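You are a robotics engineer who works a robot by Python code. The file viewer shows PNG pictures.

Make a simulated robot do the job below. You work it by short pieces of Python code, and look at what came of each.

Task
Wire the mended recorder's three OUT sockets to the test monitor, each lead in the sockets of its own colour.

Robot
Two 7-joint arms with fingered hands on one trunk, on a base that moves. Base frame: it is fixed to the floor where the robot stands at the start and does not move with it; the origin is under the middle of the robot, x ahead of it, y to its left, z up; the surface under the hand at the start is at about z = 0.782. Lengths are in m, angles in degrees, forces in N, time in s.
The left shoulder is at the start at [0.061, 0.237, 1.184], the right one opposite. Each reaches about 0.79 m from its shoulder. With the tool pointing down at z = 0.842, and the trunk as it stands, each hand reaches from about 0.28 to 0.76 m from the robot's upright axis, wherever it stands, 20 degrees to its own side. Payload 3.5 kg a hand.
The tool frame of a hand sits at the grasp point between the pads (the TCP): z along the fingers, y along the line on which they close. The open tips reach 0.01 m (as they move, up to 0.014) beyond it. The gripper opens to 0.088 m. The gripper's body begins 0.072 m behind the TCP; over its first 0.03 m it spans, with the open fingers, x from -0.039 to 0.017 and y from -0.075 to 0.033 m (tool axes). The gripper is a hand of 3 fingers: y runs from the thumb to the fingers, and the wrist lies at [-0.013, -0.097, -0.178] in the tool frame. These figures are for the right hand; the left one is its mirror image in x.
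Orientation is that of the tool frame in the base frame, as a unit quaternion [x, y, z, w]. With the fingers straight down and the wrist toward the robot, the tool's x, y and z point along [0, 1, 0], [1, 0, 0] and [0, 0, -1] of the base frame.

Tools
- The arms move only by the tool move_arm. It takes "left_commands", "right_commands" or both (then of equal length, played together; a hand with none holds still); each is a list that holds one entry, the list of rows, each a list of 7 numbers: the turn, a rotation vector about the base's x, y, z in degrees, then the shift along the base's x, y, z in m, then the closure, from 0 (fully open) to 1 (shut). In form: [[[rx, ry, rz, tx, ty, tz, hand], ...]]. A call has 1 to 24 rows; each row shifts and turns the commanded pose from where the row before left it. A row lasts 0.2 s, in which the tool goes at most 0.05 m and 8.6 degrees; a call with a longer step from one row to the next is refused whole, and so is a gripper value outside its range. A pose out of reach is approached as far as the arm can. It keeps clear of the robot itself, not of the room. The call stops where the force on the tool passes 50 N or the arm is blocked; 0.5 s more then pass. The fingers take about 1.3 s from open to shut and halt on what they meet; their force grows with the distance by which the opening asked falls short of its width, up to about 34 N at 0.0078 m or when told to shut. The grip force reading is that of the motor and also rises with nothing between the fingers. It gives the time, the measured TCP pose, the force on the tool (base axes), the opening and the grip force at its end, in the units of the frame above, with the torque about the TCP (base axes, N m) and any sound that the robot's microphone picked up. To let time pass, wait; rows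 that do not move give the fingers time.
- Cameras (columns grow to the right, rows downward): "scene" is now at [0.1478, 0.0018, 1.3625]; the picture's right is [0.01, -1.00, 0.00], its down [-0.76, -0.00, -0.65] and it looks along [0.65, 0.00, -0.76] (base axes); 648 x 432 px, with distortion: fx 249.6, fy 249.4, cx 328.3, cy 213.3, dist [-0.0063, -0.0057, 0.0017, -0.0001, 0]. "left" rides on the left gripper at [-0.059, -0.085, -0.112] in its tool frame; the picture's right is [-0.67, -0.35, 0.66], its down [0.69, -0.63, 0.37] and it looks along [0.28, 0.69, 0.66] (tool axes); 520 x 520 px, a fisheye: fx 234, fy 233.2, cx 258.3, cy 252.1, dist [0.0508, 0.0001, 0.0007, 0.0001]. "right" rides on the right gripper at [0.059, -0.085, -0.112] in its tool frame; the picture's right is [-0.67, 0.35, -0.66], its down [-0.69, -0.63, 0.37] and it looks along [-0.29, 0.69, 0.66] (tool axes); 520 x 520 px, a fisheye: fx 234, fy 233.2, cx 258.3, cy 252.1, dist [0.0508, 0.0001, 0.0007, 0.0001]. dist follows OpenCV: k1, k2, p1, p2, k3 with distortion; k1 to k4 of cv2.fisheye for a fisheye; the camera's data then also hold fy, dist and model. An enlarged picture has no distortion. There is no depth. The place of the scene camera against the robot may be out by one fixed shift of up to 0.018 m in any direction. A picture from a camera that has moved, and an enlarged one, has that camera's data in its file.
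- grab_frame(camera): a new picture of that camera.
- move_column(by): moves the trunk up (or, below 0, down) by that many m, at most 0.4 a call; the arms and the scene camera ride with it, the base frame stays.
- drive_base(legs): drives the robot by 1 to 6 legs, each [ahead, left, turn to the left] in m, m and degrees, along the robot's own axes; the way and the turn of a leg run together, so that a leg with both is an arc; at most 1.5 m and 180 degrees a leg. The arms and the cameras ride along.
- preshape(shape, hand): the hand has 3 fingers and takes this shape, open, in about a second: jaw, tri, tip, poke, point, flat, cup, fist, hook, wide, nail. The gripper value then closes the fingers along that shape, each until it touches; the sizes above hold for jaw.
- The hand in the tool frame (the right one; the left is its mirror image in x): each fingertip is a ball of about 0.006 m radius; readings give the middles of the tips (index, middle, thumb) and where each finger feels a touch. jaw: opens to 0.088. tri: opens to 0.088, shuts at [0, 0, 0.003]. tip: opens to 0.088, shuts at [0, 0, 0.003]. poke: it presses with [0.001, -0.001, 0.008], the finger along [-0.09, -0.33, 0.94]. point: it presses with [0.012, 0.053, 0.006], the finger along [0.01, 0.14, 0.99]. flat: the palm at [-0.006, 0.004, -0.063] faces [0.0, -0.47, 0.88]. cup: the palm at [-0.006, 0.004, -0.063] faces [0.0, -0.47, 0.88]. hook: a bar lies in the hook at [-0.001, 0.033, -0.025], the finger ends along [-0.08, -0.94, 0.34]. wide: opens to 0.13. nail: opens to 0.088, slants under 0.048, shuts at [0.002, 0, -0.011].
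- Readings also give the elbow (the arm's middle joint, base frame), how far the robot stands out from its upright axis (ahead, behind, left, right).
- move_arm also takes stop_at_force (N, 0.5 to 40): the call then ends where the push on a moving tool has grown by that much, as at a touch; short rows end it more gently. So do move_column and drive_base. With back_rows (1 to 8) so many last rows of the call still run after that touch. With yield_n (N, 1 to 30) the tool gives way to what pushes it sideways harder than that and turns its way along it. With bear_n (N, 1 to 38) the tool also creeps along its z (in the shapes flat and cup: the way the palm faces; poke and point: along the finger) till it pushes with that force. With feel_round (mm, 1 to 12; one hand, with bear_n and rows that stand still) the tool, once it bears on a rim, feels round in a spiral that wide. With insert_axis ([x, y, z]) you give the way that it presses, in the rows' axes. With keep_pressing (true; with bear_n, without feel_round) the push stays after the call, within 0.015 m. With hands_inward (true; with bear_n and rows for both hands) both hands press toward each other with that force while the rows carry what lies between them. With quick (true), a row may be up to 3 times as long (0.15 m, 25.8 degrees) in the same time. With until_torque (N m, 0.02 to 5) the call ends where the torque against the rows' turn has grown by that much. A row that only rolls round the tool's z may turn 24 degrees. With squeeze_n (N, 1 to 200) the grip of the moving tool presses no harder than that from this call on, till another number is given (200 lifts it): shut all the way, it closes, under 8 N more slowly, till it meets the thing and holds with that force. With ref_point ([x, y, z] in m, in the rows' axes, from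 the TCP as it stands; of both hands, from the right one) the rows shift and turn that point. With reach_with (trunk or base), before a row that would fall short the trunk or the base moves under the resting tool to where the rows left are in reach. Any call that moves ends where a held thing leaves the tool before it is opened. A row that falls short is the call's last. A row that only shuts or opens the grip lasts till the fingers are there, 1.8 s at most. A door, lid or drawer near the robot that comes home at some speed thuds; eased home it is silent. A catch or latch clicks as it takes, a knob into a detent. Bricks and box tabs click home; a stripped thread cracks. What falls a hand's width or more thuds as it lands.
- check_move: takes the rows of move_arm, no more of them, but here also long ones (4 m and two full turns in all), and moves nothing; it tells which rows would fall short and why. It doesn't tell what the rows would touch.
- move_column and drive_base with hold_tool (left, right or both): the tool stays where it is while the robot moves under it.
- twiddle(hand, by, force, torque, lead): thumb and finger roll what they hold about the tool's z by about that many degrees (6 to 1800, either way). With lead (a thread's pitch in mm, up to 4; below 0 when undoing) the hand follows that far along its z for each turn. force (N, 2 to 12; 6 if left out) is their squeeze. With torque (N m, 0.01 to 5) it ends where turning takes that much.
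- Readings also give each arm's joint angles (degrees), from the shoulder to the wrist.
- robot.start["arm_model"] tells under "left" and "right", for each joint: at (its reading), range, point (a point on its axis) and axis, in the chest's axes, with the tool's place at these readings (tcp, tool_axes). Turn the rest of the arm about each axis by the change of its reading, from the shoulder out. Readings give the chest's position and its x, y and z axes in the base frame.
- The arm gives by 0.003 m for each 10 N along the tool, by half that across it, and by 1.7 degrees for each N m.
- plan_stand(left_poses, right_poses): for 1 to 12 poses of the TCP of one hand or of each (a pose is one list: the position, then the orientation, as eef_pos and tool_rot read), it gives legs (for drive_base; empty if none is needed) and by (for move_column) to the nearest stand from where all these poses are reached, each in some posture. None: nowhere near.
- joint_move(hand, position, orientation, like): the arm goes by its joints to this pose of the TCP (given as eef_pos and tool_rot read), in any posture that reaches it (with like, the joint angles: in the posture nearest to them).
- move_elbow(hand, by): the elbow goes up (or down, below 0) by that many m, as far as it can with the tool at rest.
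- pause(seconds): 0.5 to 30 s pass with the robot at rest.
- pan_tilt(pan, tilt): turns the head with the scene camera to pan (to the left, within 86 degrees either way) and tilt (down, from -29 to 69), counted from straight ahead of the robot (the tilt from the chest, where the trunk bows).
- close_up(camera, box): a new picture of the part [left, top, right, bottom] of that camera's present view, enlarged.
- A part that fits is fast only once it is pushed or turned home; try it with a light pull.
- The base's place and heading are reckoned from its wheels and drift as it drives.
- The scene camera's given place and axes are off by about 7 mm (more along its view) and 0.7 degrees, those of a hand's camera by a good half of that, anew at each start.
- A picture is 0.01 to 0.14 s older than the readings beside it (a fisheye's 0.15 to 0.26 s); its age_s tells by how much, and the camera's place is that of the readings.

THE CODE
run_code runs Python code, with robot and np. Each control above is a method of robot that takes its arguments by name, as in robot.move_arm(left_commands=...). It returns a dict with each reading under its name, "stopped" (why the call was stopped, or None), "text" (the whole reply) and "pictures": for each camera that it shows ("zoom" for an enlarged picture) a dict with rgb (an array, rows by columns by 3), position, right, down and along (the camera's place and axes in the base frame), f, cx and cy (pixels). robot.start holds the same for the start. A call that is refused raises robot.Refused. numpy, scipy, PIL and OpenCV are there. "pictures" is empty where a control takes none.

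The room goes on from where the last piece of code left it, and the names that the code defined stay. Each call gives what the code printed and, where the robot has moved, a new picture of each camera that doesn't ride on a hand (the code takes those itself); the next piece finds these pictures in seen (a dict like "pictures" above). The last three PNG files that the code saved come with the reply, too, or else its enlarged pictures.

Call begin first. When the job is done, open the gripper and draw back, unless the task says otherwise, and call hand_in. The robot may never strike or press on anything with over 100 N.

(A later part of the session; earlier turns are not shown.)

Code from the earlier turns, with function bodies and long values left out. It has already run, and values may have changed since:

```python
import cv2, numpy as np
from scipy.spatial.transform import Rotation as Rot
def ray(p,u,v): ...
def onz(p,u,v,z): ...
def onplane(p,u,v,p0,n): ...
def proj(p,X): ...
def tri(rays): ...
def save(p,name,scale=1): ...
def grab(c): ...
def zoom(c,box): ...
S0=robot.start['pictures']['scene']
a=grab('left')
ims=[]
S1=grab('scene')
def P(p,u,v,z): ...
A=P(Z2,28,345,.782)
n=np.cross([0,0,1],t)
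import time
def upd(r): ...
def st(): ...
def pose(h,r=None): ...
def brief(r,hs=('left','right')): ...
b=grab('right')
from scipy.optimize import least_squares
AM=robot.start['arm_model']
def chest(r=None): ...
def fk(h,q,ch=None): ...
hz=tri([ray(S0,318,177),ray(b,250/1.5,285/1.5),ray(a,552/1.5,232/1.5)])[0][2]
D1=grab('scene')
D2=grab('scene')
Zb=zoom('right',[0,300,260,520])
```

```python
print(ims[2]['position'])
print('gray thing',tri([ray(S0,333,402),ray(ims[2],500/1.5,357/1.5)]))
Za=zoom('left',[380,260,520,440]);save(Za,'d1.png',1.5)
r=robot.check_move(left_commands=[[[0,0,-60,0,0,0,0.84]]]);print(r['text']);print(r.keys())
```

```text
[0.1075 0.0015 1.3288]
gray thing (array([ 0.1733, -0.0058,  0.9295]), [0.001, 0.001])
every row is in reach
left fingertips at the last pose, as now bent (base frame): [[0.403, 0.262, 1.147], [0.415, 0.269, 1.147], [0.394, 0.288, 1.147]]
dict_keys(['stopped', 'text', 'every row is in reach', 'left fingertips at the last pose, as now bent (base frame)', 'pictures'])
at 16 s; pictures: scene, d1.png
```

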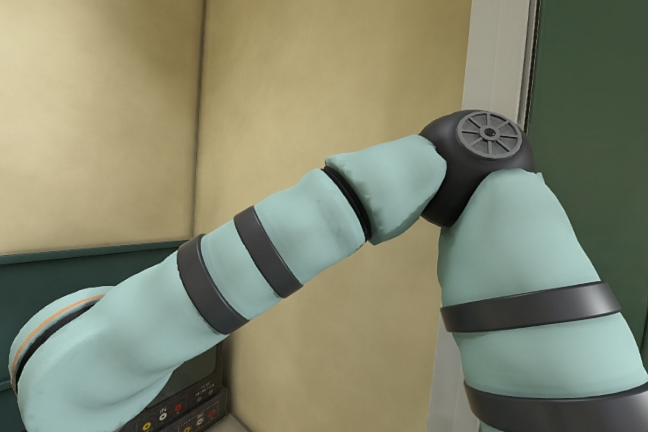

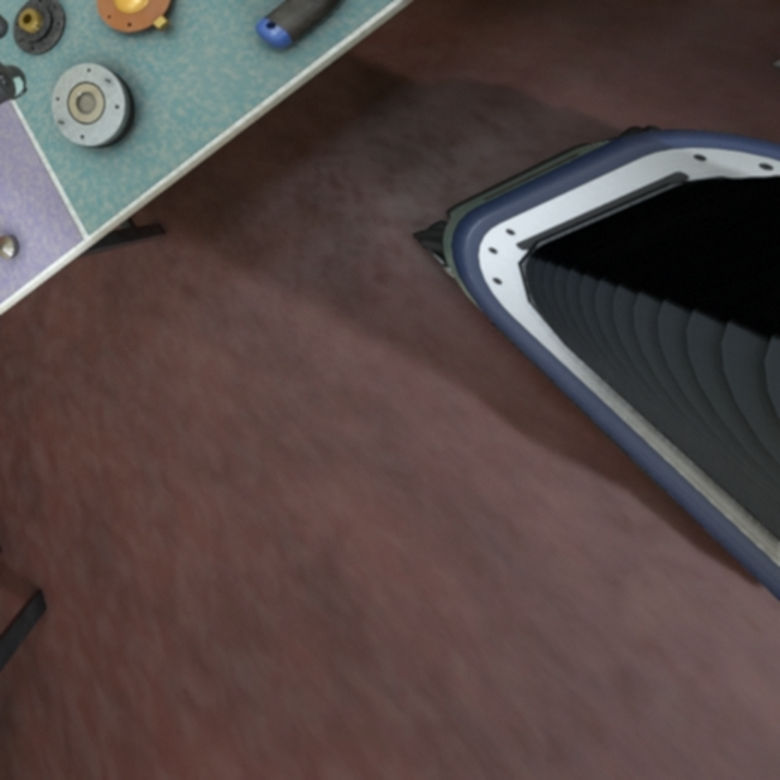

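```python
def ori(h,az,tilt=25,roll=0):
    p=np.array([np.cos(np.radians(az)),np.sin(np.radians(az)),0]);d=np.array([0,0,-1.]);t=np.radians(tilt)
    z=p*np.sin(t)+d*np.cos(t); x=p*np.cos(t)-d*np.sin(t)
    if h=='right': x=-x
    R=Rot.from_matrix(np.array([x,np.cross(z,x),z]).T)
    return Rot.from_rotvec(p*np.radians(roll)*(-1 if h=='right' else 1))*R
def fkf(h,q,ch):
    m=AMn[h]; cp,cR=ch
    R=np.eye(3);t=np.zeros(3);pts=np.zeros((7,3))
    for i in range(7):
        K=m['K'][i];p=m['p'][i];an=np.radians(q[i]-m['at'][i])
        pts[i]=R@p+t
        Ri=np.eye(3)+np.sin(an)*K+(1-np.cos(an))*m['K2'][i]
        t=R@(p-Ri@p)+t;R=R@Ri
    return cp+cR@(R@m['tcp']+t),cR@R@m['T'],cp+pts@cR.T
AMn={}
for h in AM:
    ax=np.array(AM[h]['axis']);ax/=np.linalg.norm(ax,axis=1)[:,None]
    K=[np.array([[0,-a[2],a[1]],[a[2],0,-a[0]],[-a[1],a[0],0]]) for a in ax]
    AMn[h]=dict(K=K,K2=[k@k for k in K],p=np.array(AM[h]['point']),at=np.array(AM[h]['at']),tcp=np.array(AM[h]['tcp']),T=Rot.from_matrix(np.array(AM[h]['tool_axes']).T).as_matrix(),rng=np.array(AM[h]['range']))
def ik(h,pos,R,ch,q0,extra=None):
    Rm=R.as_matrix();rg=AMn[h]['rng']
    def f(q):
        p,Q,pts=fkf(h,q,ch)
        e=np.r_[(p-pos)*100,(Q-Rm).ravel()*10,(q-q0)*0.0003]
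        if extra is not None: e=np.r_[e,extra(q,pts)]
        return e
    s=least_squares(f,np.clip(q0,rg[:,0]+3,rg[:,1]-3),bounds=(rg[:,0]+2,rg[:,1]-2),max_nfev=60)
    p,Q,pts=fkf(h,s.x,ch)
    return s.x,np.linalg.norm(p-pos),np.degrees(Rot.from_matrix(Q@Rm.T).magnitude()),pts
def mkch(x,y,hd,dz=0):
    cp,cR=chest(robot.start);Rz=Rot.from_euler('z',hd,degrees=True).as_matrix()
    return np.array([x,y,dz])+Rz@cp,Rz@cR
tasks=dict(red1=('left',[.667,-.19,.789],93,0),red2=('left',[.628,-.194,.789],93,0),recR=('left',[.727,-.21,.821],6,0),monR=('left',[.745,-.319,.90],6,0),
 w1=('right',[.574,-.40,.789],-91,0),w2=('right',[.535,-.40,.789],-107,0),recL=('right',[.723,-.175,.821],6,20),monL=('right',[.742,-.285,.90],6,20),recV=('right',[.72,-.141,.821],6,20),monV=('right',[.738,-.25,.90],6,20),monRr=('right',[.745,-.319,.90],6,25))
t0=time.time()
for stand in [(0.16,0.03,-20,0),(0.16,0.03,-20,-0.08),(0.16,0.06,-30,-0.08),(0.16,0.08,-10,-0.05)]:
    print(stand);ch=mkch(*stand)
    for nm,(h,p,az,ro) in tasks.items():
        q,ep,er,pts=ik(h,np.array(p),ori(h,az,25,ro),ch,np.array(st()[h+'_joint angles']))
        print('  ',nm,np.round(q),round(ep,4),round(er,1),'elb',pts[3],'wr',pts[5])
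print(time.time()-t0)
```

```text
(0.16, 0.03, -20, 0)
   red1 [ 81. -19. -91.  11.  74. -91. 102.] 0.0057 3.2 elb [ 0.4372 -0.0132  1.0714] wr [ 0.5673 -0.2436  0.9596]
   red2 [ 80. -21. -90.  14.  76. -99. 109.] 0.0012 0.7 elb [ 0.4274 -0.0177  1.07  ] wr [ 0.5336 -0.2594  0.9565]
   recR [ 74.  19. -78.  60.  58. -41.  12.] 0.0 0.0 elb [0.5652 0.1387 1.075 ] wr [ 0.6536 -0.1203  0.9875]
   monR [ 91.  -8. -88.  11. 105. -35. -25.] 0.0068 2.5 elb [ 0.4863 -0.001   1.1261] wr [ 0.6629 -0.2186  1.0627]
   w1 [  96.   44. -136.   97.   33.  -52.  116.] 0.0 0.0 elb [ 0.3655 -0.4135  1.2077] wr [ 0.4783 -0.3346  0.9554]
   w2 [  99.   41. -141.  103.   48.  -64.  131.] 0.0 0.0 elb [ 0.3786 -0.3969  1.2169] wr [ 0.461  -0.3107  0.9554]
   recL [ 103.    9. -145.   51.    4.   33.   44.] 0.0 0.0 elb [ 0.441  -0.2447  1.1903] wr [ 0.6633 -0.2155  1.0106]
   monL [ 106.   21. -145.   45.   -3.   52.   34.] 0.0 0.0 elb [ 0.4286 -0.2995  1.222 ] wr [ 0.6823 -0.3255  1.0896]
   recV [ 105.    5. -145.   52.    5.   31.   48.] 0.0 0.0 elb [ 0.4425 -0.2247  1.1931] wr [ 0.6603 -0.1815  1.0106]
   monV [ 109.   19. -145.   51.   -1.   46.   38.] 0.0 0.0 elb [ 0.4311 -0.2848  1.2361] wr [ 0.6783 -0.2905  1.0896]
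   monRr [ 104.   22. -145.   42.  -10.   52.   35.] 0.0 0.0 elb [ 0.4269 -0.3062  1.2159] wr [ 0.6836 -0.3429  1.0918]
(0.16, 0.03, -20, -0.08)
   red1 [  86.   -9.  -78.   32.   78. -114.  114.] 0.0 0.0 elb [0.4865 0.0057 1.0268] wr [ 0.5737 -0.2587  0.9555]
   red2 [  90.   -6.  -89.   44.   93. -119.  127.] 0.0 0.0 elb [0.4961 0.0089 1.0411] wr [ 0.5347 -0.2627  0.9555]
   recR [ 78.  25. -73.  71.  65. -53.  15.] 0.0 0.0 elb [0.5825 0.1547 1.0306] wr [ 0.6536 -0.1203  0.9875]
   monR [100.  -6. -81.  11. 107. -47. -22.] 0.0004 0.2 elb [ 0.4906 -0.0063  1.0902] wr [ 0.671  -0.2286  1.0661]
   w1 [ 108.   51. -138.  107.   41.  -52.  108.] 0.0 0.0 elb [ 0.3434 -0.4218  1.1938] wr [ 0.4783 -0.3346  0.9555]
   w2 [ 112.   47. -142.  113.   54.  -63.  125.] 0.0 0.0 elb [ 0.3573 -0.4015  1.2076] wr [ 0.461  -0.3108  0.9554]
   recL [ 115.   13. -145.   61.    5.   36.   45.] 0.0 0.0 elb [ 0.434  -0.2463  1.1811] wr [ 0.6633 -0.2155  1.0106]
   monL [ 115.   25. -145.   51.   -6.   57.   37.] 0.0 0.0 elb [ 0.4176 -0.301   1.1987] wr [ 0.6823 -0.3255  1.0896]
   recV [ 117.   10. -145.   62.    7.   33.   49.] 0.0 0.0 elb [ 0.4353 -0.2245  1.1841] wr [ 0.6603 -0.1815  1.0106]
   monV [ 118.   23. -145.   56.   -4.   52.   40.] 0.0 0.0 elb [ 0.4183 -0.2851  1.2118] wr [ 0.6783 -0.2905  1.0896]
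   monRr [ 114.   26. -145.   48.  -13.   57.   37.] 0.0 0.0 elb [ 0.4168 -0.3081  1.1928] wr [ 0.6836 -0.3429  1.0918]
(0.16, 0.06, -30, -0.08)
   red1 [  83.    3.  -76.   43.   83. -124.  125.] 0.0 0.0 elb [0.5264 0.017  1.0215] wr [ 0.5737 -0.2587  0.9555]
   red2 [  86.    3.  -84.   50.   96. -127.  136.] 0.0 0.0 elb [0.5281 0.0134 1.0347] wr [ 0.5347 -0.2627  0.9555]
   recR [ 75.  34. -72.  78.  61. -56.  24.] 0.0 0.0 elb [0.6164 0.1611 1.0321] wr [ 0.6536 -0.1203  0.9875]
   monR [ 97.  14. -87.  39.  94. -47.   3.] 0.0 0.0 elb [0.5619 0.0334 1.1057] wr [ 0.6716 -0.2293  1.0665]
   w1 [ 107.   41. -134.   94.   44.  -41.   96.] 0.0 0.0 elb [ 0.3059 -0.3855  1.1797] wr [ 0.4783 -0.3346  0.9555]
   w2 [ 111.   38. -139.  100.   55.  -53.  113.] 0.0 0.0 elb [ 0.3166 -0.3681  1.1972] wr [ 0.461  -0.3108  0.9555]
   recL [ 108.    1. -145.   36.   -3.   54.   41.] 0.0 0.0 elb [ 0.3987 -0.2126  1.1228] wr [ 0.6633 -0.2155  1.0106]
   monL [ 101.    8. -126.   11.  -34.   80.   31.] 0.0047 2.6 elb [ 0.3914 -0.2497  1.1012] wr [ 0.6693 -0.3214  1.0876]
   recV [ 109.    0. -138.   40.  -11.   49.   49.] 0.0 0.0 elb [ 0.3994 -0.2052  1.1288] wr [ 0.6603 -0.1815  1.0106]
   monV [ 103.    4. -131.   11.  -30.   81.   34.] 0.0006 0.3 elb [ 0.3951 -0.2336  1.1024] wr [ 0.6766 -0.2901  1.0893]
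   monRr [ 101.    9. -132.   11.  -32.   77.   30.] 0.0068 3.7 elb [ 0.3893 -0.2575  1.1016] wr [ 0.6652 -0.3368  1.0884]
(0.16, 0.08, -10, -0.05)
   red1 [ 90. -21. -90.  23.  73. -85. 102.] 0.028 15.2 elb [0.4368 0.0668 1.0565] wr [ 0.5486 -0.1829  0.9687]
   red2 [ 90. -21. -90.  30.  77. -92. 109.] 0.0241 13.5 elb [0.4369 0.0662 1.0585] wr [ 0.5186 -0.1947  0.97  ]
   recR [ 90. -15. -87.  11. 106. -34. -32.] 0.002 0.7 elb [0.4623 0.0858 1.0623] wr [ 0.6507 -0.1174  0.9865]
   monR [ 98. -19. -90.  11. 101. -24. -23.] 0.0493 14.6 elb [0.446  0.0634 1.0914] wr [ 0.6192 -0.1602  1.0405]
   w1 [ 100.   69. -141.  108.   27.  -49.  111.] 0.0 0.0 elb [ 0.3521 -0.4051  1.2038] wr [ 0.4783 -0.3346  0.9555]
   w2 [ 102.   67. -144.  114.   41.  -64.  124.] 0.0 0.0 elb [ 0.3584 -0.3992  1.2089] wr [ 0.461  -0.3108  0.9554]
   recL [ 110.   33. -145.   74.    4.   26.   41.] 0.0 0.0 elb [ 0.4638 -0.2491  1.2147] wr [ 0.6633 -0.2155  1.0106]
   monL [ 112.   45. -145.   63.  -10.   48.   34.] 0.0 0.0 elb [ 0.436  -0.3004  1.2354] wr [ 0.6823 -0.3255  1.0896]
   recV [ 112.   29. -145.   76.    6.   23.   44.] 0.0 0.0 elb [ 0.4685 -0.2282  1.2194] wr [ 0.6603 -0.1815  1.0106]
   monV [ 115.   43. -145.   69.   -9.   43.   39.] 0.0 0.0 elb [ 0.4382 -0.288   1.2474] wr [ 0.6783 -0.2905  1.0896]
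   monRr [ 111.   45. -145.   60.  -16.   49.   35.] 0.0 0.0 elb [ 0.4345 -0.3061  1.2303] wr [ 0.6836 -0.3429  1.0918]
4.8907763957977295
at 16 s; pictures: none, as the robot has not moved
```

```python
for (u,v) in [(525,255),(640,290),(775,335)]:
    o,d=ray(Za,u/1.5,v/1.5);print('L',o,d,[ (o+d*(y-o[1])/d[1]).round(3).tolist() for y in (0.09,0.12)])
for (u,v) in [(325,368),(250,480),(130,630),(5,760)]:
    o,d=ray(Zb,u/1.5,v/1.5);print('R',o,d,[ (o+d*(y-o[1])/d[1]).round(3).tolist() for y in (-0.09,-0.12)])
print(tri([ray(Za,525/1.5,255/1.5),ray(Zb,160/1.5,283/1.5)]))
print(tri([ray(Za,690/1.5,178/1.5),ray(Zb,325/1.5,350/1.5)]))
print(tri([ray(Za,418/1.5,235/1.5),ray(Zb,175/1.5,228/1.5)]))
```

```text
L [0.3159 0.2161 1.2618] [-0.144  -0.1034 -0.9842] [[0.14, 0.09, 0.061], [0.182, 0.12, 0.347]]
L [0.3159 0.2161 1.2618] [-0.2025 -0.1559 -0.9668] [[0.152, 0.09, 0.48], [0.191, 0.12, 0.666]]
L [0.3159 0.2161 1.2618] [-0.2554 -0.1985 -0.9462] [[0.154, 0.09, 0.661], [0.192, 0.12, 0.804]]
R [ 0.3572 -0.0433  1.2618] [-0.2008 -0.0762 -0.9767] [[0.234, -0.09, 0.663], [0.155, -0.12, 0.278]]
R [ 0.3572 -0.0433  1.2618] [-0.2941 -0.0988 -0.9507] [[0.218, -0.09, 0.812], [0.129, -0.12, 0.523]]
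R [ 0.3572 -0.0433  1.2618] [-0.3826 -0.1044 -0.918 ] [[0.186, -0.09, 0.851], [0.076, -0.12, 0.587]]
R [ 0.3572 -0.0433  1.2618] [-0.4362 -0.0936 -0.895 ] [[0.14, -0.09, 0.816], [-0.0, -0.12, 0.529]]
(array([0.1703, 0.112 , 0.2722]), [0.0008, 0.0008])
(array([ 0.1614, -0.1056,  0.2114]), [0.0042, 0.0042])
(array([0.2103, 0.1861, 0.1404]), [0.0121, 0.0121])
at 16 s; pictures: none, as the robot has not moved
```

```python
r=upd(robot.pan_tilt(pan=-20,tilt=40))
r=upd(robot.drive_base(legs=[[0,0.08,0],[0.16,0,0],[0,0,-10]]))
print(r['text'])
```

```text
clock: 20.8
left_eef_pos: [0.6007, 0.2844, 1.1496]
left_tool_rot: [0.763, 0.646, -0.001, 0.0]
left_wrist_force: [0.3, -0.1, 0.1]
left_moment: [-0.01, -0.01, -0.04]
left_width: 0.0134
left_grip_force: 0.0
left_shape: jaw
left_fingertips: [[-0.0054, 0.0132, 0.0028], [0.0091, 0.0131, 0.0035], [0.0003, -0.0139, 0.0035]]
left_joint angles: [65.8, 95.8, -27.9, 133.5, 117.5, -100.6, 90.8]
left_elbow: [0.3885, 0.5649, 1.2558]
right_eef_pos: [0.5776, -0.0941, 1.1507]
right_tool_rot: [0.764, 0.645, 0.0, -0.001]
right_wrist_force: [0.5, 0.5, 0.0]
right_moment: [0.0, -0.01, -0.02]
right_width: 0.0139
right_grip_force: 0.0
right_shape: jaw
right_fingertips: [[0.0056, 0.0129, 0.0034], [-0.0094, 0.013, 0.0039], [-0.0004, -0.0131, 0.0024]]
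right_joint angles: [162.2, 51.6, -136.6, 122.6, 112.0, -48.1, 98.7]
right_elbow: [0.2861, -0.252, 1.4751]
trunk travel left (down, up): [-0.254, 0.2]
robot x, y, heading: [0.1552, 0.0807, -9.8]
stands out: [0.487, 0.254, 0.585, 0.373]
chest position: [0.165, 0.0781, 1.1793]
chest axes: [[0.9801, -0.1651, -0.1099], [0.166, 0.9861, -0.0007], [0.1085, -0.0176, 0.9939]]
head pan, tilt: [-20.0, 39.9]
at 21 s; pictures: scene
```

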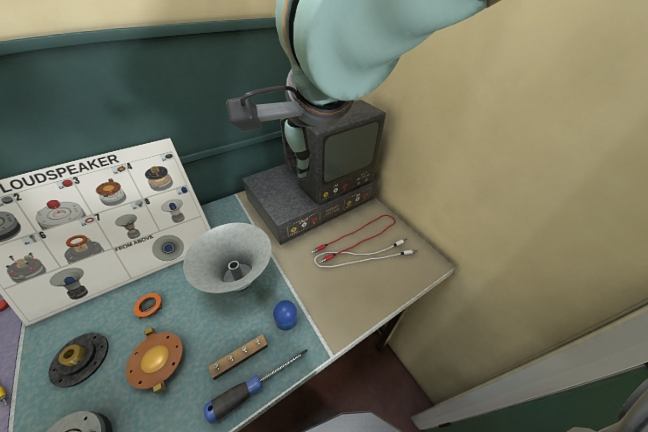

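```python
G={'left':0.84,'right':0.84}
def rows_to(p0,R0,p1,R1,g,step=0.03,rstep=6,nmin=1):
    dp=np.array(p1)-p0; rv=(R1*R0.inv()).as_rotvec(degrees=True)
    N=int(max(nmin,np.ceil(np.linalg.norm(dp)/step),np.ceil(np.linalg.norm(rv)/rstep)))
    return [[*map(float,rv/N),*map(float,dp/N),float(g)] for i in range(N)]
def send(h,rows,**kw):
    r=upd(robot.move_arm(**{h+'_commands':[rows]},**kw)); G[h]=rows[-1][6]; return r
def wallclr(h='right'):
    e=np.array(st()[h+'_elbow']); w=-0.38 if e[0]<0.30 else -0.50+0.07*(e[0]-0.2)
    return e[1]-0.07-w
def goto(h,p=None,R=None,g=None,step=0.03,rstep=6,chunk=24,quiet=False,**kw):
    p0,R0=pose(h); p=p0 if p is None else np.array(p,float); R=R0 if R is None else R
    g=G[h] if g is None else g
    rows=rows_to(p0,R0,p,R,g,step,rstep)
    for i in range(0,len(rows),chunk):
        r=send(h,rows[i:i+chunk],**kw)
        if r['stopped']: print('STOPPED',r['stopped']);break
        if h=='right' and wallclr()<0.035 and i+chunk<len(rows): print('elbow near wall',r['right_elbow']);break
    p1,R1=pose(h)
    if not quiet: print(h,'at',p1,'err',(p1-p).round(4),round(np.degrees((R1*R.inv()).magnitude()),2),'F',r[h+'_wrist_force'],'w',r[h+'_width'],'g',r[h+'_grip_force'],'elb',r[h+'_elbow'],'q',r[h+'_joint angles'])
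    return r
def grip(h,g,n=1,**kw):
    r=send(h,[[0,0,0,0,0,0,float(g)]]*n,**kw); return r
def gw(w): return 1-w/0.088
def chk(h,p,R):
    p0,R0=pose(h); rows=rows_to(p0,R0,p,R,G[h],0.05,8)
    if len(rows)>24: rows=rows_to(p0,R0,p,R,G[h],1,1000,24)
    r=robot.check_move(**{h+'_commands':[rows]}); print(r['text'])
def yawR(a): return Rot.from_euler('z',a,degrees=True)*Rot.from_matrix(np.array([[0,1,0],[1,0,0],[0,0,-1.]]).T)
chk('right',[0.58,-0.19,0.98],yawR(0))
r=goto('right',[0.58,-0.19,0.98],yawR(0),chunk=3)
print(r['text'])
b=grab('right');save(b,'r.png',1.5)
```

```text
every row is in reach
right fingertips at the last pose, as now bent (base frame): [[0.593, -0.185, 0.976], [0.593, -0.199, 0.977], [0.567, -0.19, 0.978]]
right at [ 0.582  -0.1892  0.9786] err [ 0.002   0.0008 -0.0014] 0.2 F [-0.3, -0.2, -0.2] w 0.0139 g 0.0 elb [0.3393, -0.3857, 1.3294] q [119.9, 71.8, -126.0, 129.1, 61.4, -50.4, 106.4]
clock: 24.4
left_eef_pos: [0.599, 0.2839, 1.1503]
left_tool_rot: [0.763, 0.646, -0.001, 0.0]
left_wrist_force: [-0.7, 0.1, 0.7]
left_moment: [0.0, 0.01, -0.01]
left_width: 0.0134
left_grip_force: 0.0
left_shape: jaw
left_fingertips: [[-0.0054, 0.0132, 0.0028], [0.0091, 0.0131, 0.0035], [0.0003, -0.0139, 0.0035]]
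left_joint angles: [65.9, 95.9, -27.9, 133.5, 117.6, -100.6, 90.8]
left_elbow: [0.3878, 0.5657, 1.253]
right_eef_pos: [0.582, -0.1892, 0.9786]
right_tool_rot: [0.706, 0.708, 0.0, 0.001]
right_wrist_force: [-0.3, -0.2, -0.2]
right_moment: [0.02, 0.0, 0.01]
right_width: 0.0139
right_grip_force: 0.0
right_shape: jaw
right_fingertips: [[0.0056, 0.0129, 0.0034], [-0.0094, 0.013, 0.0039], [-0.0004, -0.0131, 0.0024]]
right_joint angles: [119.9, 71.8, -126.0, 129.1, 61.4, -50.4, 106.4]
right_elbow: [0.3393, -0.3857, 1.3294]
right joints allow a turn about the tool's z of: [100.0, -30.0]
trunk travel left (down, up): [-0.254, 0.2]
robot x, y, heading: [0.1552, 0.0807, -9.8]
stands out: [0.508, 0.254, 0.585, 0.503]
chest position: [0.1647, 0.0779, 1.1774]
chest axes: [[0.9801, -0.165, -0.1103], [0.1659, 0.9861, -0.0003], [0.1088, -0.018, 0.9939]]
head pan, tilt: [-20.0, 39.9]
at 24 s; pictures: scene, r.png
```

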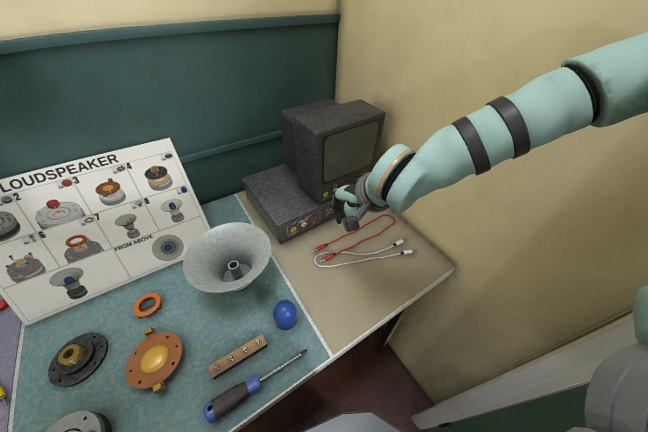

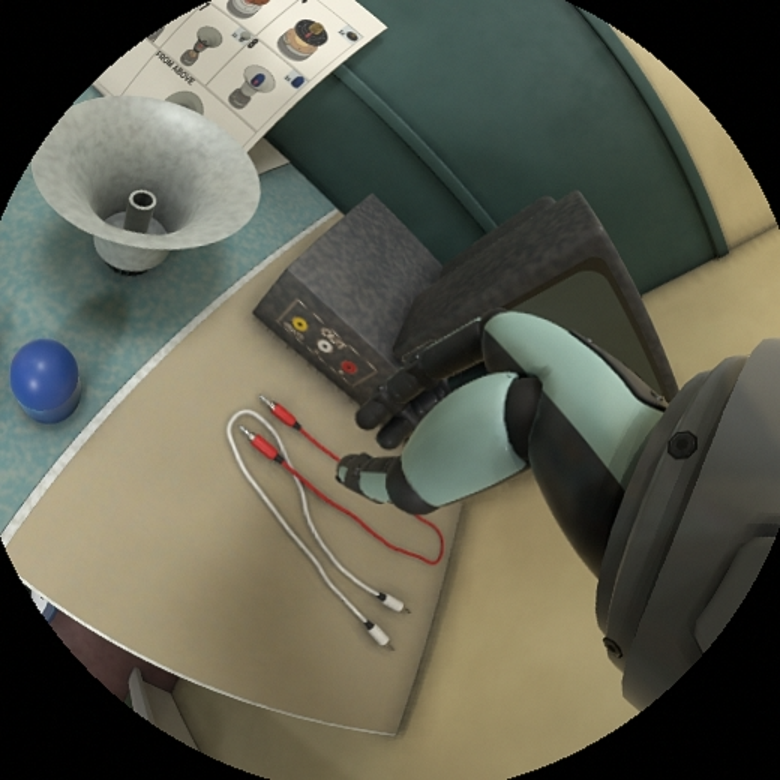

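```python
from scipy import ndimage as ndi
PN=np.array([0.9948,0.1023,0.]);PT=np.array([0.1023,-0.9948,0.]);UP=np.array([0,0,1.])
SK=dict(oy=[0.7399,-0.139,0.8215],ow=[0.7434,-0.1733,0.8213],orr=[0.747,-0.2077,0.8206],my=[0.760,-0.252,0.895],mw=[0.7635,-0.286,0.895],mr=[0.767,-0.320,0.895],iy=[0.7607,-0.3411,0.8201],iw=[0.7642,-0.3756,0.82],ir=[0.7678,-0.41,0.8201])
SK={k:np.array(v) for k,v in SK.items()}
FULL={}
def zoomat(c,X,half=0.06,full=None):
    p=full or grab(c); FULL[c]=p
    uv=proj(p,X); dist=np.linalg.norm(np.array(X)-p['position'])
    H,W=p['rgb'].shape[:2]
    s=max(p['f']*half/dist,W/12+0.5)
    sx,sy=s,s*H/W
    u=np.clip(uv[0],sx,W-sx);v=np.clip(uv[1],sy,H-sy)
    z=zoom(c,[u-sx,v-sy,u+sx,v+sy]); z['cam']=c
    if c!='scene': z['tool']=pose(c)
    return z
def projN(p,X):
    X=np.atleast_2d(X)-p['position']
    c=np.stack([X@p['right'],X@p['down'],X@p['along']],1)
    return np.stack([p['cx']+p['f']*c[:,0]/c[:,2],p['cy']+p.get('fy',p['f'])*c[:,1]/c[:,2]],1)
def rectify(p,C,e1,e2,w,h,res=0.0002):
    us=(np.arange(int(w/res))-(int(w/res)-1)/2)*res; vs=(np.arange(int(h/res))-(int(h/res)-1)/2)*res
    U,V=np.meshgrid(us,vs); X=np.array(C)+U[...,None]*e1+V[...,None]*e2
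    uv=projN(p,X.reshape(-1,3)).reshape(*U.shape,2).astype(np.float32)
    return cv2.remap(p['rgb'],uv[...,0],uv[...,1],cv2.INTER_CUBIC),X
Z=zoomat('right',SK['ow'],0.07);print({k:v for k,v in Z.items() if k!='rgb'});save(Z,'z1.png',1.5)
im,X=rectify(Z,SK['ow'],PT,-UP,0.14,0.08);save(im,'z2.png')
```

```text
{'position': array([ 0.4958, -0.1314,  1.0903]), 'right': array([ 0.3483, -0.671 ,  0.6546]), 'down': array([-0.6281, -0.6855, -0.3684]), 'along': array([ 0.6959, -0.2828, -0.6602]), 'f': 1291.5, 'cx': 493.4, 'cy': 364.4, 'age_s': 0.226, 'cam': 'right', 'tool': (array([ 0.582 , -0.1892,  0.9786]), Rotation.from_matrix(array([[-0.0028,  1.    ,  0.0014],
                            [ 1.    ,  0.0028, -0.0014],
                            [-0.0014,  0.0014, -1.    ]])))}
at 24 s; pictures: z1.png, z2.png
```

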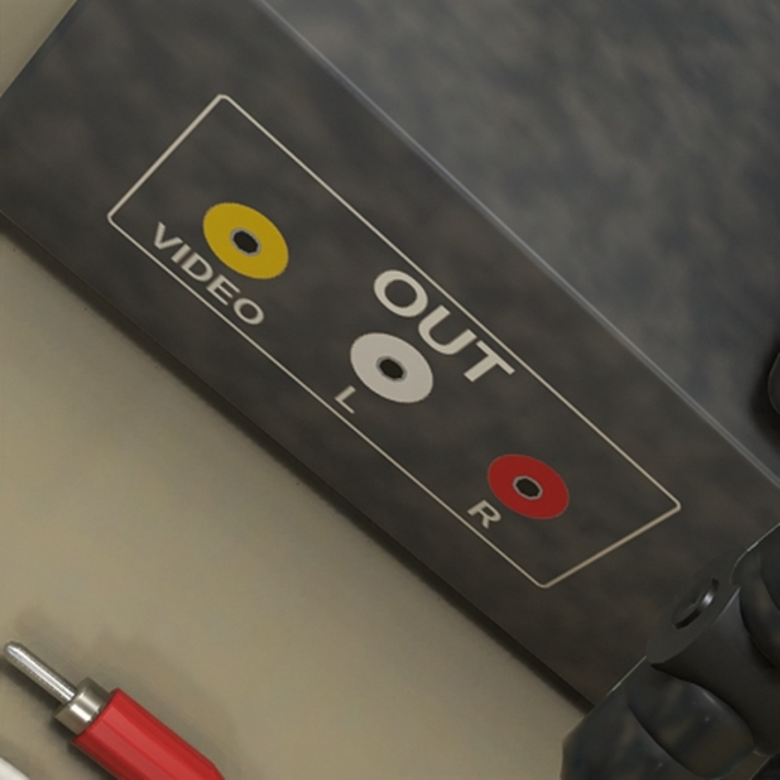

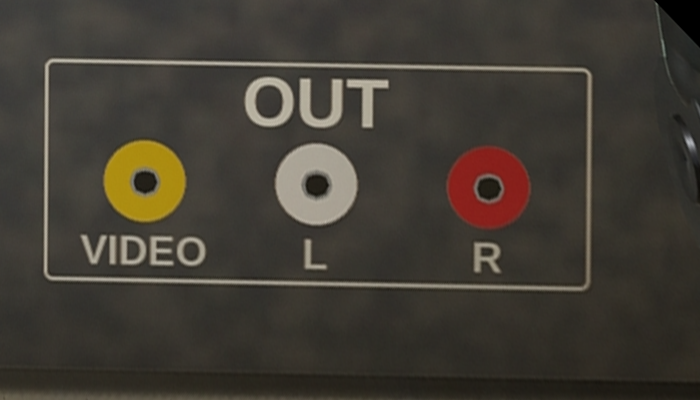

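```python
def detect(p,name,win=0.05,C=None):
    C=SK[name] if C is None else C
    im,X=rectify(p,C,PT,-UP,win,win)
    f=cv2.GaussianBlur(im.astype(np.float32),(0,0),1.0);R_,G_,B_=f[...,0],f[...,1],f[...,2]
    col=name[1]
    if col=='y': s=np.minimum(R_,G_*1.15)-B_
    elif col=='r': s=R_-np.maximum(G_,B_)
    else: s=f.min(2)
    hi=np.percentile(s,96);lo=np.median(s)
    if hi-lo<20: return None
    m=ndi.binary_fill_holes(s>(hi+lo)/2); m=ndi.binary_opening(m,iterations=3)
    L,N=ndi.label(m);best=None
    for i in range(1,N+1):
        mm=L==i;area=mm.sum()*0.04
        if not 165<area<270: continue
        cs,_=cv2.findContours(mm.astype(np.uint8),cv2.RETR_EXTERNAL,cv2.CHAIN_APPROX_NONE);c=cs[0][:,0].astype(float)
        cy,cx=ndi.center_of_mass(mm);rr=np.hypot(c[:,0]-cx,c[:,1]-cy)
        if rr.std()/rr.mean()>0.04: continue
        best=X[mm].mean(0)
    if best is None: return None
    return projN(p,best)[0]
OBS=[]
def camdat(p): return {k:v for k,v in p.items() if k!='rgb'}
def observe(c,groups=('o','m','i'),store=True):
    full=grab(c);out=[]
    for g in groups:
        C=SK[g+'w'];uv=proj(full,C);H,W=full['rgb'].shape[:2]
        if not(20<uv[0]<W-20 and 20<uv[1]<H-20): continue
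        z=zoomat(c,C,0.065,full)
        for nm in [g+'y',g+'w',('orr' if g=='o' else g+'r')]:
            d=detect(z,nm)
            if d is not None: out.append((c,nm,camdat(z),d))
    if store: OBS.extend(out)
    print(c,[o[1] for o in out]); return out
observe('right');observe('scene');observe('left')
for p,R in [([0.60,-0.30,0.96],yawR(10)),([0.64,-0.27,0.90],yawR(25))]:
    goto('right',p,R,chunk=3); observe('right')
b=grab('right');save(b,'r.png',1.5)
```

```text
right ['oy', 'ow', 'orr']
scene ['oy', 'ow', 'orr', 'my']
left []
elbow near wall [0.2899, -0.4246, 1.298]
right at [ 0.5962 -0.2733  0.966 ] err [-0.0038  0.0267  0.006 ] 2.62 F [-0.3, 0.4, 0.2] w 0.0139 g 0.1 elb [0.2899, -0.4246, 1.298] q [111.5, 83.4, -123.7, 118.9, 67.9, -34.4, 69.6]
right ['oy', 'ow', 'orr', 'my']
right at [ 0.639  -0.2704  0.8993] err [-0.001  -0.0004 -0.0007] 0.26 F [0.3, -0.1, -0.3] w 0.0139 g 0.2 elb [0.3438, -0.4117, 1.2574] q [99.1, 72.3, -120.6, 100.7, 92.8, -15.7, 19.9]
right ['oy', 'ow', 'orr', 'ir']
at 27 s; pictures: scene, r.png
```

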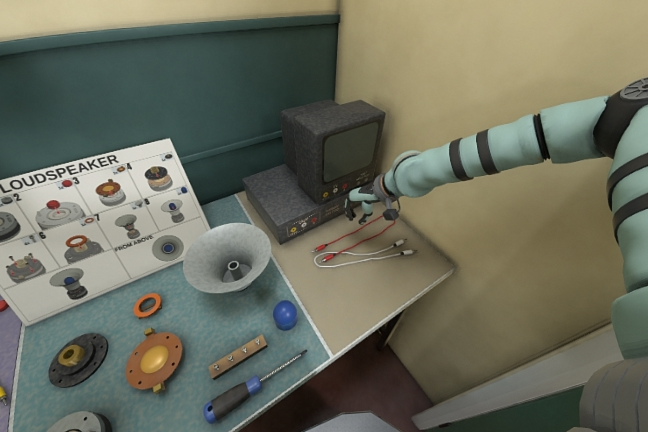

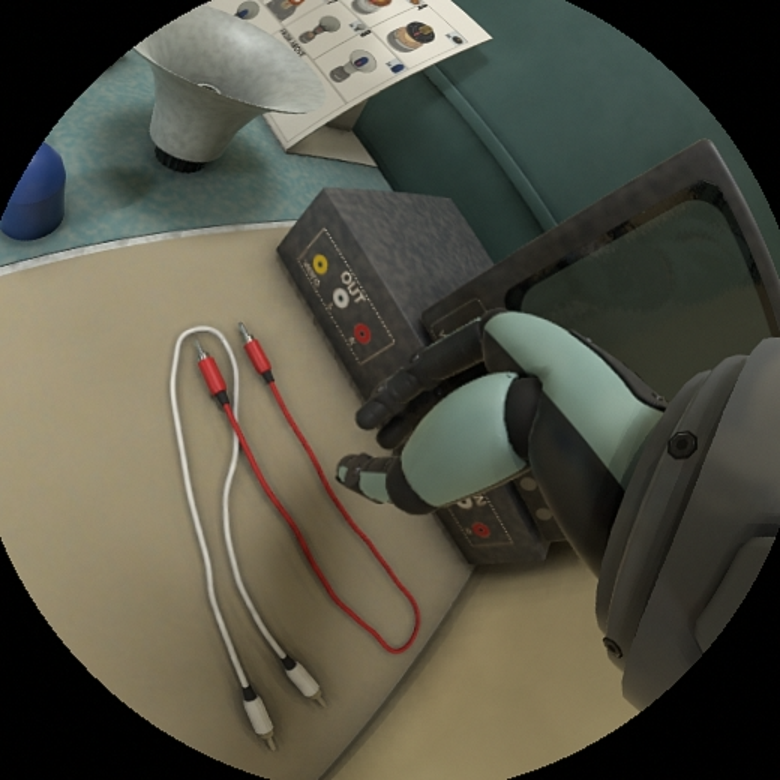

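```python
r=upd(robot.drive_base(legs=[[-0.005,0.075,0],[0,0,7]],hold_tool='right'))
brief(r);print(r['robot x, y, heading'],r['stands out'])
r=upd(robot.move_elbow(hand='right',by=0.05));brief(r,('right',));print(r['text'][:300])
r=upd(robot.pan_tilt(pan=-30,tilt=40))
```

```text
t 30.0 stopped None
left [0.5783, 0.4141, 1.1503] [0.722, 0.692, -0.001, 0.001] F [-0.6, 0.1, -1.1] M [0.02, -0.02, -0.01] w 0.0134 g 0.0 elb [0.3341, 0.6664, 1.2563] q [65.7, 95.8, -27.9, 133.4, 117.4, -100.5, 90.7]
right [0.6391, -0.2687, 0.8988] [0.535, 0.845, 0.002, 0.0] F [-0.5, 0.2, 0.3] M [0.02, -0.01, 0.01] w 0.0139 g 0.1 elb [0.3163, -0.3625, 1.2413] q [80.6, 91.8, -104.0, 98.9, 120.3, -22.0, -16.2]
[0.1659, 0.1574, -2.1] [0.538, 0.247, 0.584, 0.582]
t 31.1 stopped None
right [0.6381, -0.268, 0.8981] [0.535, 0.845, 0.002, 0.0] F [-0.6, 0.2, 0.5] M [-0.02, 0.01, 0.02] w 0.0139 g 0.1 elb [0.3414, -0.3467, 1.2723] q [102.5, 87.0, -133.7, 98.0, 148.8, -13.0, -43.2]
clock: 31.1
left_eef_pos: [0.5786, 0.413, 1.1507]
left_tool_rot: [0.722, 0.692, -0.001, 0.001]
left_wrist_force: [-0.4, -0.2, 1.2]
left_moment: [-0.02, 0.0, 0.02]
left_width: 0.0134
left_grip_force: 0.1
left_shape: jaw
left_fingertips: [[-0.0054, 0.0132, 0.0028], [0.0091, 0.0131, 0.0035], [0.0003, -
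at 32 s; pictures: scene
```

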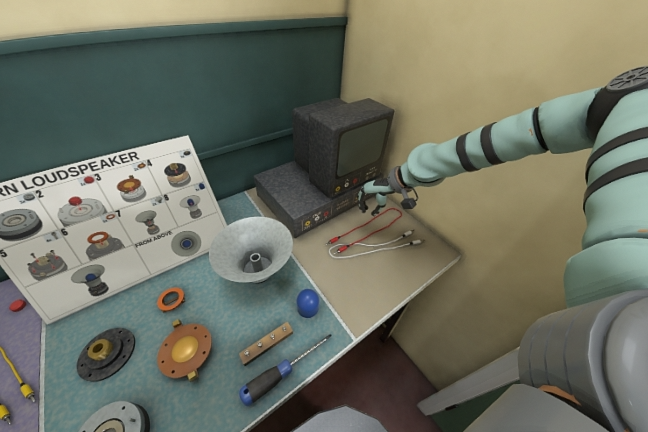

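```python
def sols(h,p,R,q3s=(-140,-120,-100),ch=None,show=True):
    ch=ch or chest();out=[]
    for q3 in q3s:
        for seed in ([100,50,q3,80,0,50,40],[100,50,q3,80,60,-50,100],[100,50,q3,80,-90,50,-90],[100,50,q3,80,140,-50,-40],[100,50,q3,80,-100,-50,60],[100,50,q3,80,100,50,-100]):
            q,ep,er,pts=ik(h,np.array(p),R,ch,np.array(seed,float),extra=lambda q,pts:[(q[2]-q3)*0.02])
            if ep<0.001 and er<0.5 and not any(np.abs(q-o[0]).max()<8 for o in out): out.append((q,pts))
    if show:
        for q,pts in out: print('    ',np.round(q).astype(int),'elb',pts[3].round(3))
    return out
for nm,p,R in [('nat',[.667,-.19,.789],yawR(3)),('nat-90',[.64,-.19,.789],yawR(-87)),('b az0',[.64,-.19,.789],ori('right',0,25)),('b az-40',[.64,-.19,.789],ori('right',-40,25)),('w1',[.574,-.40,.789],ori('right',-91,25)),('recV',[.72,-.141,.821],ori('right',6,25,0)),('recV20',[.72,-.141,.821],ori('right',6,25,20)),('monR',[.745,-.319,.9],ori('right',6,25,20))]:
    print(nm);sols('right',p,R,q3s=(-140,-110))
```

```text
nat
     [  94   59 -140   96    6  -26  141] elb [ 0.453 -0.272  1.221]
     [  76   69 -110   96   33  -30   99] elb [ 0.407 -0.319  1.175]
     [  75   69 -109   96 -162   31  -98] elb [ 0.405 -0.32   1.173]
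nat-90
     [  99   39 -140   88 -116   69  -42] elb [ 0.506 -0.178  1.216]
     [  82   51 -110   88 -143   94  -57] elb [ 0.472 -0.245  1.16 ]
b az0
     [  89   64 -140   84   31   36   -8] elb [ 0.434 -0.295  1.205]
     [  89   64 -140   84 -130  -36 -169] elb [ 0.434 -0.295  1.205]
     [  72   72 -110   85   -9   30   24] elb [ 0.389 -0.332  1.169]
     [  77   71 -118   84 -162  -30 -149] elb [ 0.401 -0.324  1.18 ]
     [  60   73  -91   85  162  -32 -121] elb [ 0.367 -0.344  1.144]
b az-40
     [  91   65 -140  102  -31  -29  120] elb [ 0.432 -0.296  1.216]
     [  91   65 -140  102  134   29  -74] elb [ 0.432 -0.296  1.216]
     [  72   74 -110  103   -4  -20   74] elb [ 0.381 -0.338  1.174]
     [  73   74 -112  102  162   20 -112] elb [ 0.385 -0.336  1.177]
w1
     [  85   80 -140   97    6  -39  120] elb [ 0.363 -0.347  1.218]
     [  64   87 -110   98   15  -39   98] elb [ 0.318 -0.369  1.192]
recV
     [  93   51 -140   68   20   46    7] elb [ 0.477 -0.241  1.203]
     [  93   51 -140   68 -136  -46 -149] elb [ 0.477 -0.241  1.203]
     [  79   59 -110   69  -19   42   32] elb [ 0.445 -0.282  1.166]
     [  85   57 -121   68 -162  -42 -136] elb [ 0.457 -0.269  1.182]
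     [  70   61  -92   69  162  -45 -112] elb [ 0.428 -0.296  1.139]
recV20
     [ 100   49 -140   79   -4   19   40] elb [ 0.484 -0.223  1.234]
     [ 102   47 -144   79 -162  -20 -140] elb [ 0.488 -0.213  1.239]
     [  96   53 -131   80  162  -20 -112] elb [ 0.475 -0.242  1.222]
     [  84   59 -110   80  -66   30   80] elb [ 0.453 -0.274  1.187]
     [  84   59 -110   80  129  -30  -85] elb [ 0.453 -0.274  1.187]
monR
     [  96   60 -140   52  -14   57   19] elb [ 0.45  -0.274  1.231]
     [  97   60 -142   52 -162  -57 -131] elb [ 0.451 -0.272  1.232]
     [  85   66 -110   53  -45   60   32] elb [ 0.428 -0.301  1.203]
     [  82   67 -104   53  162  -61 -113] elb [ 0.424 -0.305  1.197]
at 32 s; pictures: none, as the robot has not moved
```

```python
HP=np.array([[0,0.05,0.009],[0,-0.05,0.009],[0.059,-0.085,-0.112],[0,0.04,-0.07],[-0.013,-0.097,-0.178]])
def simjoint(h,p,R,like,n=8):
    q0=np.array(st()[h+'_joint angles']);q1,ep,er,_=ik(h,np.array(p),R,chest(),np.array(like,float))
    print('target',q1.round(),round(ep,4),round(er,2))
    hp=HP*([1,1,1] if h=='right' else [-1,1,1])
    for s in np.linspace(0,1,n):
        pp,Q,pts=fkf(h,q0+(q1-q0)*s,chest());W=pp+hp@Q.T
        print(' tcp',pp.round(3),'cam',W[2].round(3),'wr',W[4].round(3),'elb',pts[3].round(3))
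    return q1
def jmove(h,p,R,like):
    r=upd(robot.joint_move(hand=h,position=[float(v) for v in p],orientation=[float(v) for v in R.as_quat()],like=[float(v) for v in like]));brief(r,(h,));return r
q1=simjoint('right',[0.63,-0.22,0.97],ori('right',6,25,0),[100,55,-138,95,15,40,10])
```

```text
target [ 118.   84. -145.   95.  -15.   49.   27.] 0.0 0.0
 tcp [ 0.636 -0.268  0.901] cam [ 0.534 -0.252  1.013] wr [ 0.553 -0.323  1.079] elb [ 0.342 -0.347  1.272]
 tcp [ 0.665 -0.29   0.918] cam [ 0.546 -0.264  1.008] wr [ 0.557 -0.322  1.086] elb [ 0.343 -0.345  1.277]
 tcp [ 0.694 -0.294  0.943] cam [ 0.558 -0.273  1.009] wr [ 0.561 -0.322  1.094] elb [ 0.344 -0.343  1.282]
 tcp [ 0.712 -0.28   0.969] cam [ 0.566 -0.278  1.015] wr [ 0.565 -0.322  1.102] elb [ 0.345 -0.341  1.287]
 tcp [ 0.714 -0.254  0.988] cam [ 0.568 -0.281  1.021] wr [ 0.568 -0.323  1.111] elb [ 0.346 -0.338  1.292]
 tcp [ 0.699 -0.227  0.994] cam [ 0.563 -0.286  1.028] wr [ 0.571 -0.323  1.119] elb [ 0.346 -0.336  1.297]
 tcp [ 0.669 -0.213  0.986] cam [ 0.552 -0.297  1.036] wr [ 0.574 -0.323  1.128] elb [ 0.347 -0.334  1.303]
 tcp [ 0.63 -0.22  0.97] cam [ 0.539 -0.315  1.047] wr [ 0.577 -0.323  1.137] elb [ 0.347 -0.332  1.308]
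at 32 s; pictures: none, as the robot has not moved
```

```python
OBS0=list(OBS);OBS=[]
observe('right')
goto('right',[0.60,-0.22,0.96],None,chunk=2)
observe('right')
q1=simjoint('right',[0.60,-0.18,0.97],ori('right',6,25,0),[100,55,-138,95,15,40,10])
```

```text
right ['oy', 'ow', 'orr', 'ir']
right at [ 0.5989 -0.2175  0.9616] err [-0.0011  0.0025  0.0016] 0.0 F [-0.1, 0.3, 0.2] w 0.0139 g 0.0 elb [0.2946, -0.3542, 1.3071] q [127.7, 95.3, -147.9, 116.2, 101.7, -19.0, 9.2]
right ['oy', 'ow', 'iw', 'ir']
target [ 123.   89. -145.  108.  -21.   39.   39.] 0.0 0.0
 tcp [ 0.598 -0.218  0.965] cam [ 0.495 -0.202  1.076] wr [ 0.515 -0.272  1.142] elb [ 0.294 -0.353  1.307]
 tcp [ 0.627 -0.224  0.977] cam [ 0.506 -0.21   1.068] wr [ 0.52  -0.274  1.142] elb [ 0.298 -0.351  1.308]
 tcp [ 0.648 -0.219  0.99 ] cam [ 0.513 -0.218  1.062] wr [ 0.524 -0.276  1.141] elb [ 0.303 -0.35   1.308]
 tcp [ 0.658 -0.206  1.   ] cam [ 0.518 -0.225  1.058] wr [ 0.529 -0.278  1.14 ] elb [ 0.307 -0.348  1.309]
 tcp [ 0.656 -0.191  1.004] cam [ 0.518 -0.233  1.054] wr [ 0.533 -0.279  1.139] elb [ 0.312 -0.347  1.309]
 tcp [ 0.644 -0.178  1.   ] cam [ 0.516 -0.243  1.05 ] wr [ 0.538 -0.281  1.139] elb [ 0.316 -0.345  1.309]
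 tcp [ 0.624 -0.173  0.987] cam [ 0.512 -0.257  1.047] wr [ 0.542 -0.282  1.138] elb [ 0.321 -0.343  1.31 ]
 tcp [ 0.6  -0.18  0.97] cam [ 0.509 -0.275  1.047] wr [ 0.547 -0.283  1.137] elb [ 0.325 -0.341  1.31 ]
at 35 s; pictures: scene, 084_zoom.png, 085_zoom.png, 086_zoom.png
```

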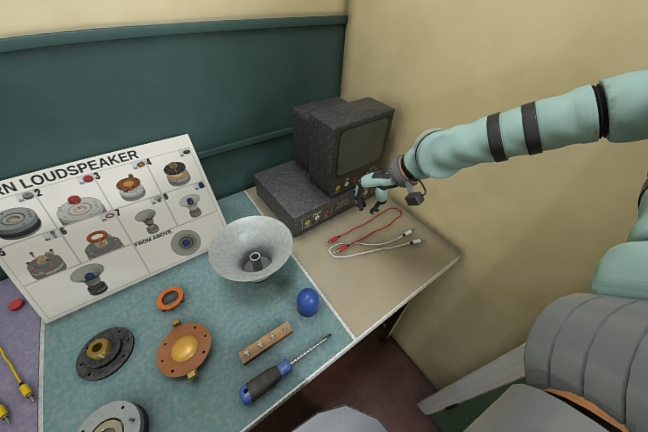

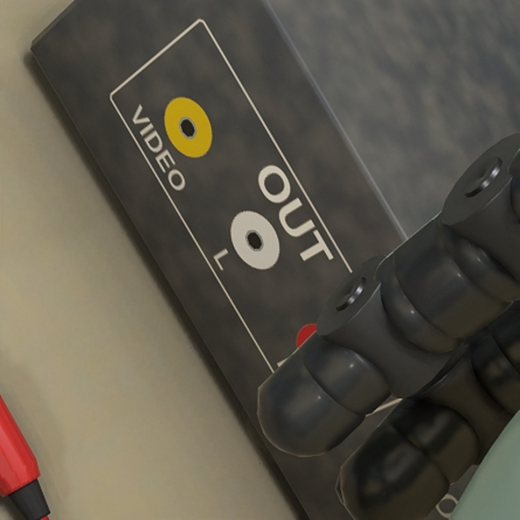

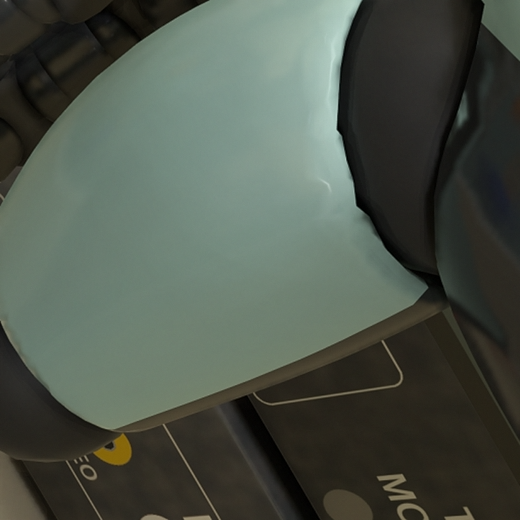

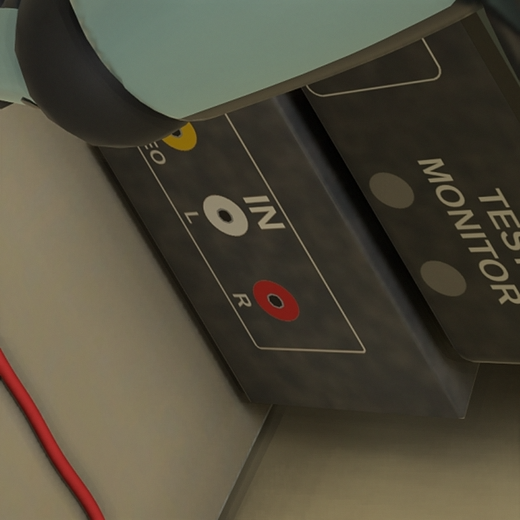

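```python
jmove('right',[0.60,-0.18,0.97],ori('right',6,25,0),q1)
observe('right')
for p,R in [([0.68,-0.20,0.97],ori('right',6,25,0)),([0.68,-0.29,0.96],ori('right',6,35,10))]:
    goto('right',p,R,chunk=2); observe('right')
b=grab('right');save(b,'r.png',1.5)
```

```text
t 37.5 stopped None
right [0.6004, -0.1791, 0.9695] [-0.049, 0.976, 0.012, 0.214] F [0.7, -0.2, 0.1] M [-0.01, 0.01, -0.01] w 0.014 g 0.1 elb [0.3143, -0.3493, 1.2964] q [115.5, 92.8, -134.7, 109.0, -30.7, 40.4, 46.3]
right ['oy', 'ow', 'orr', 'my', 'mw', 'mr', 'iy', 'iw']
right at [ 0.6796 -0.2003  0.9701] err [-0.0004 -0.0003  0.0001] 0.45 F [1.0, -0.3, -0.1] w 0.014 g 0.1 elb [0.3737, -0.3294, 1.2751] q [103.4, 81.2, -122.1, 87.2, -27.2, 52.2, 38.7]
right ['oy', 'ow', 'orr', 'my', 'mw', 'mr', 'iy', 'iw']
right at [ 0.679  -0.2909  0.9605] err [-0.001  -0.0009  0.0005] 0.49 F [0.1, -0.2, -0.7] w 0.014 g 0.0 elb [0.3384, -0.3502, 1.2606] q [97.8, 88.4, -119.5, 84.3, -30.0, 48.4, 25.8]
right ['oy', 'ow', 'orr', 'mw', 'mr', 'iy', 'iw', 'ir']
at 41 s; pictures: scene, r.png
```

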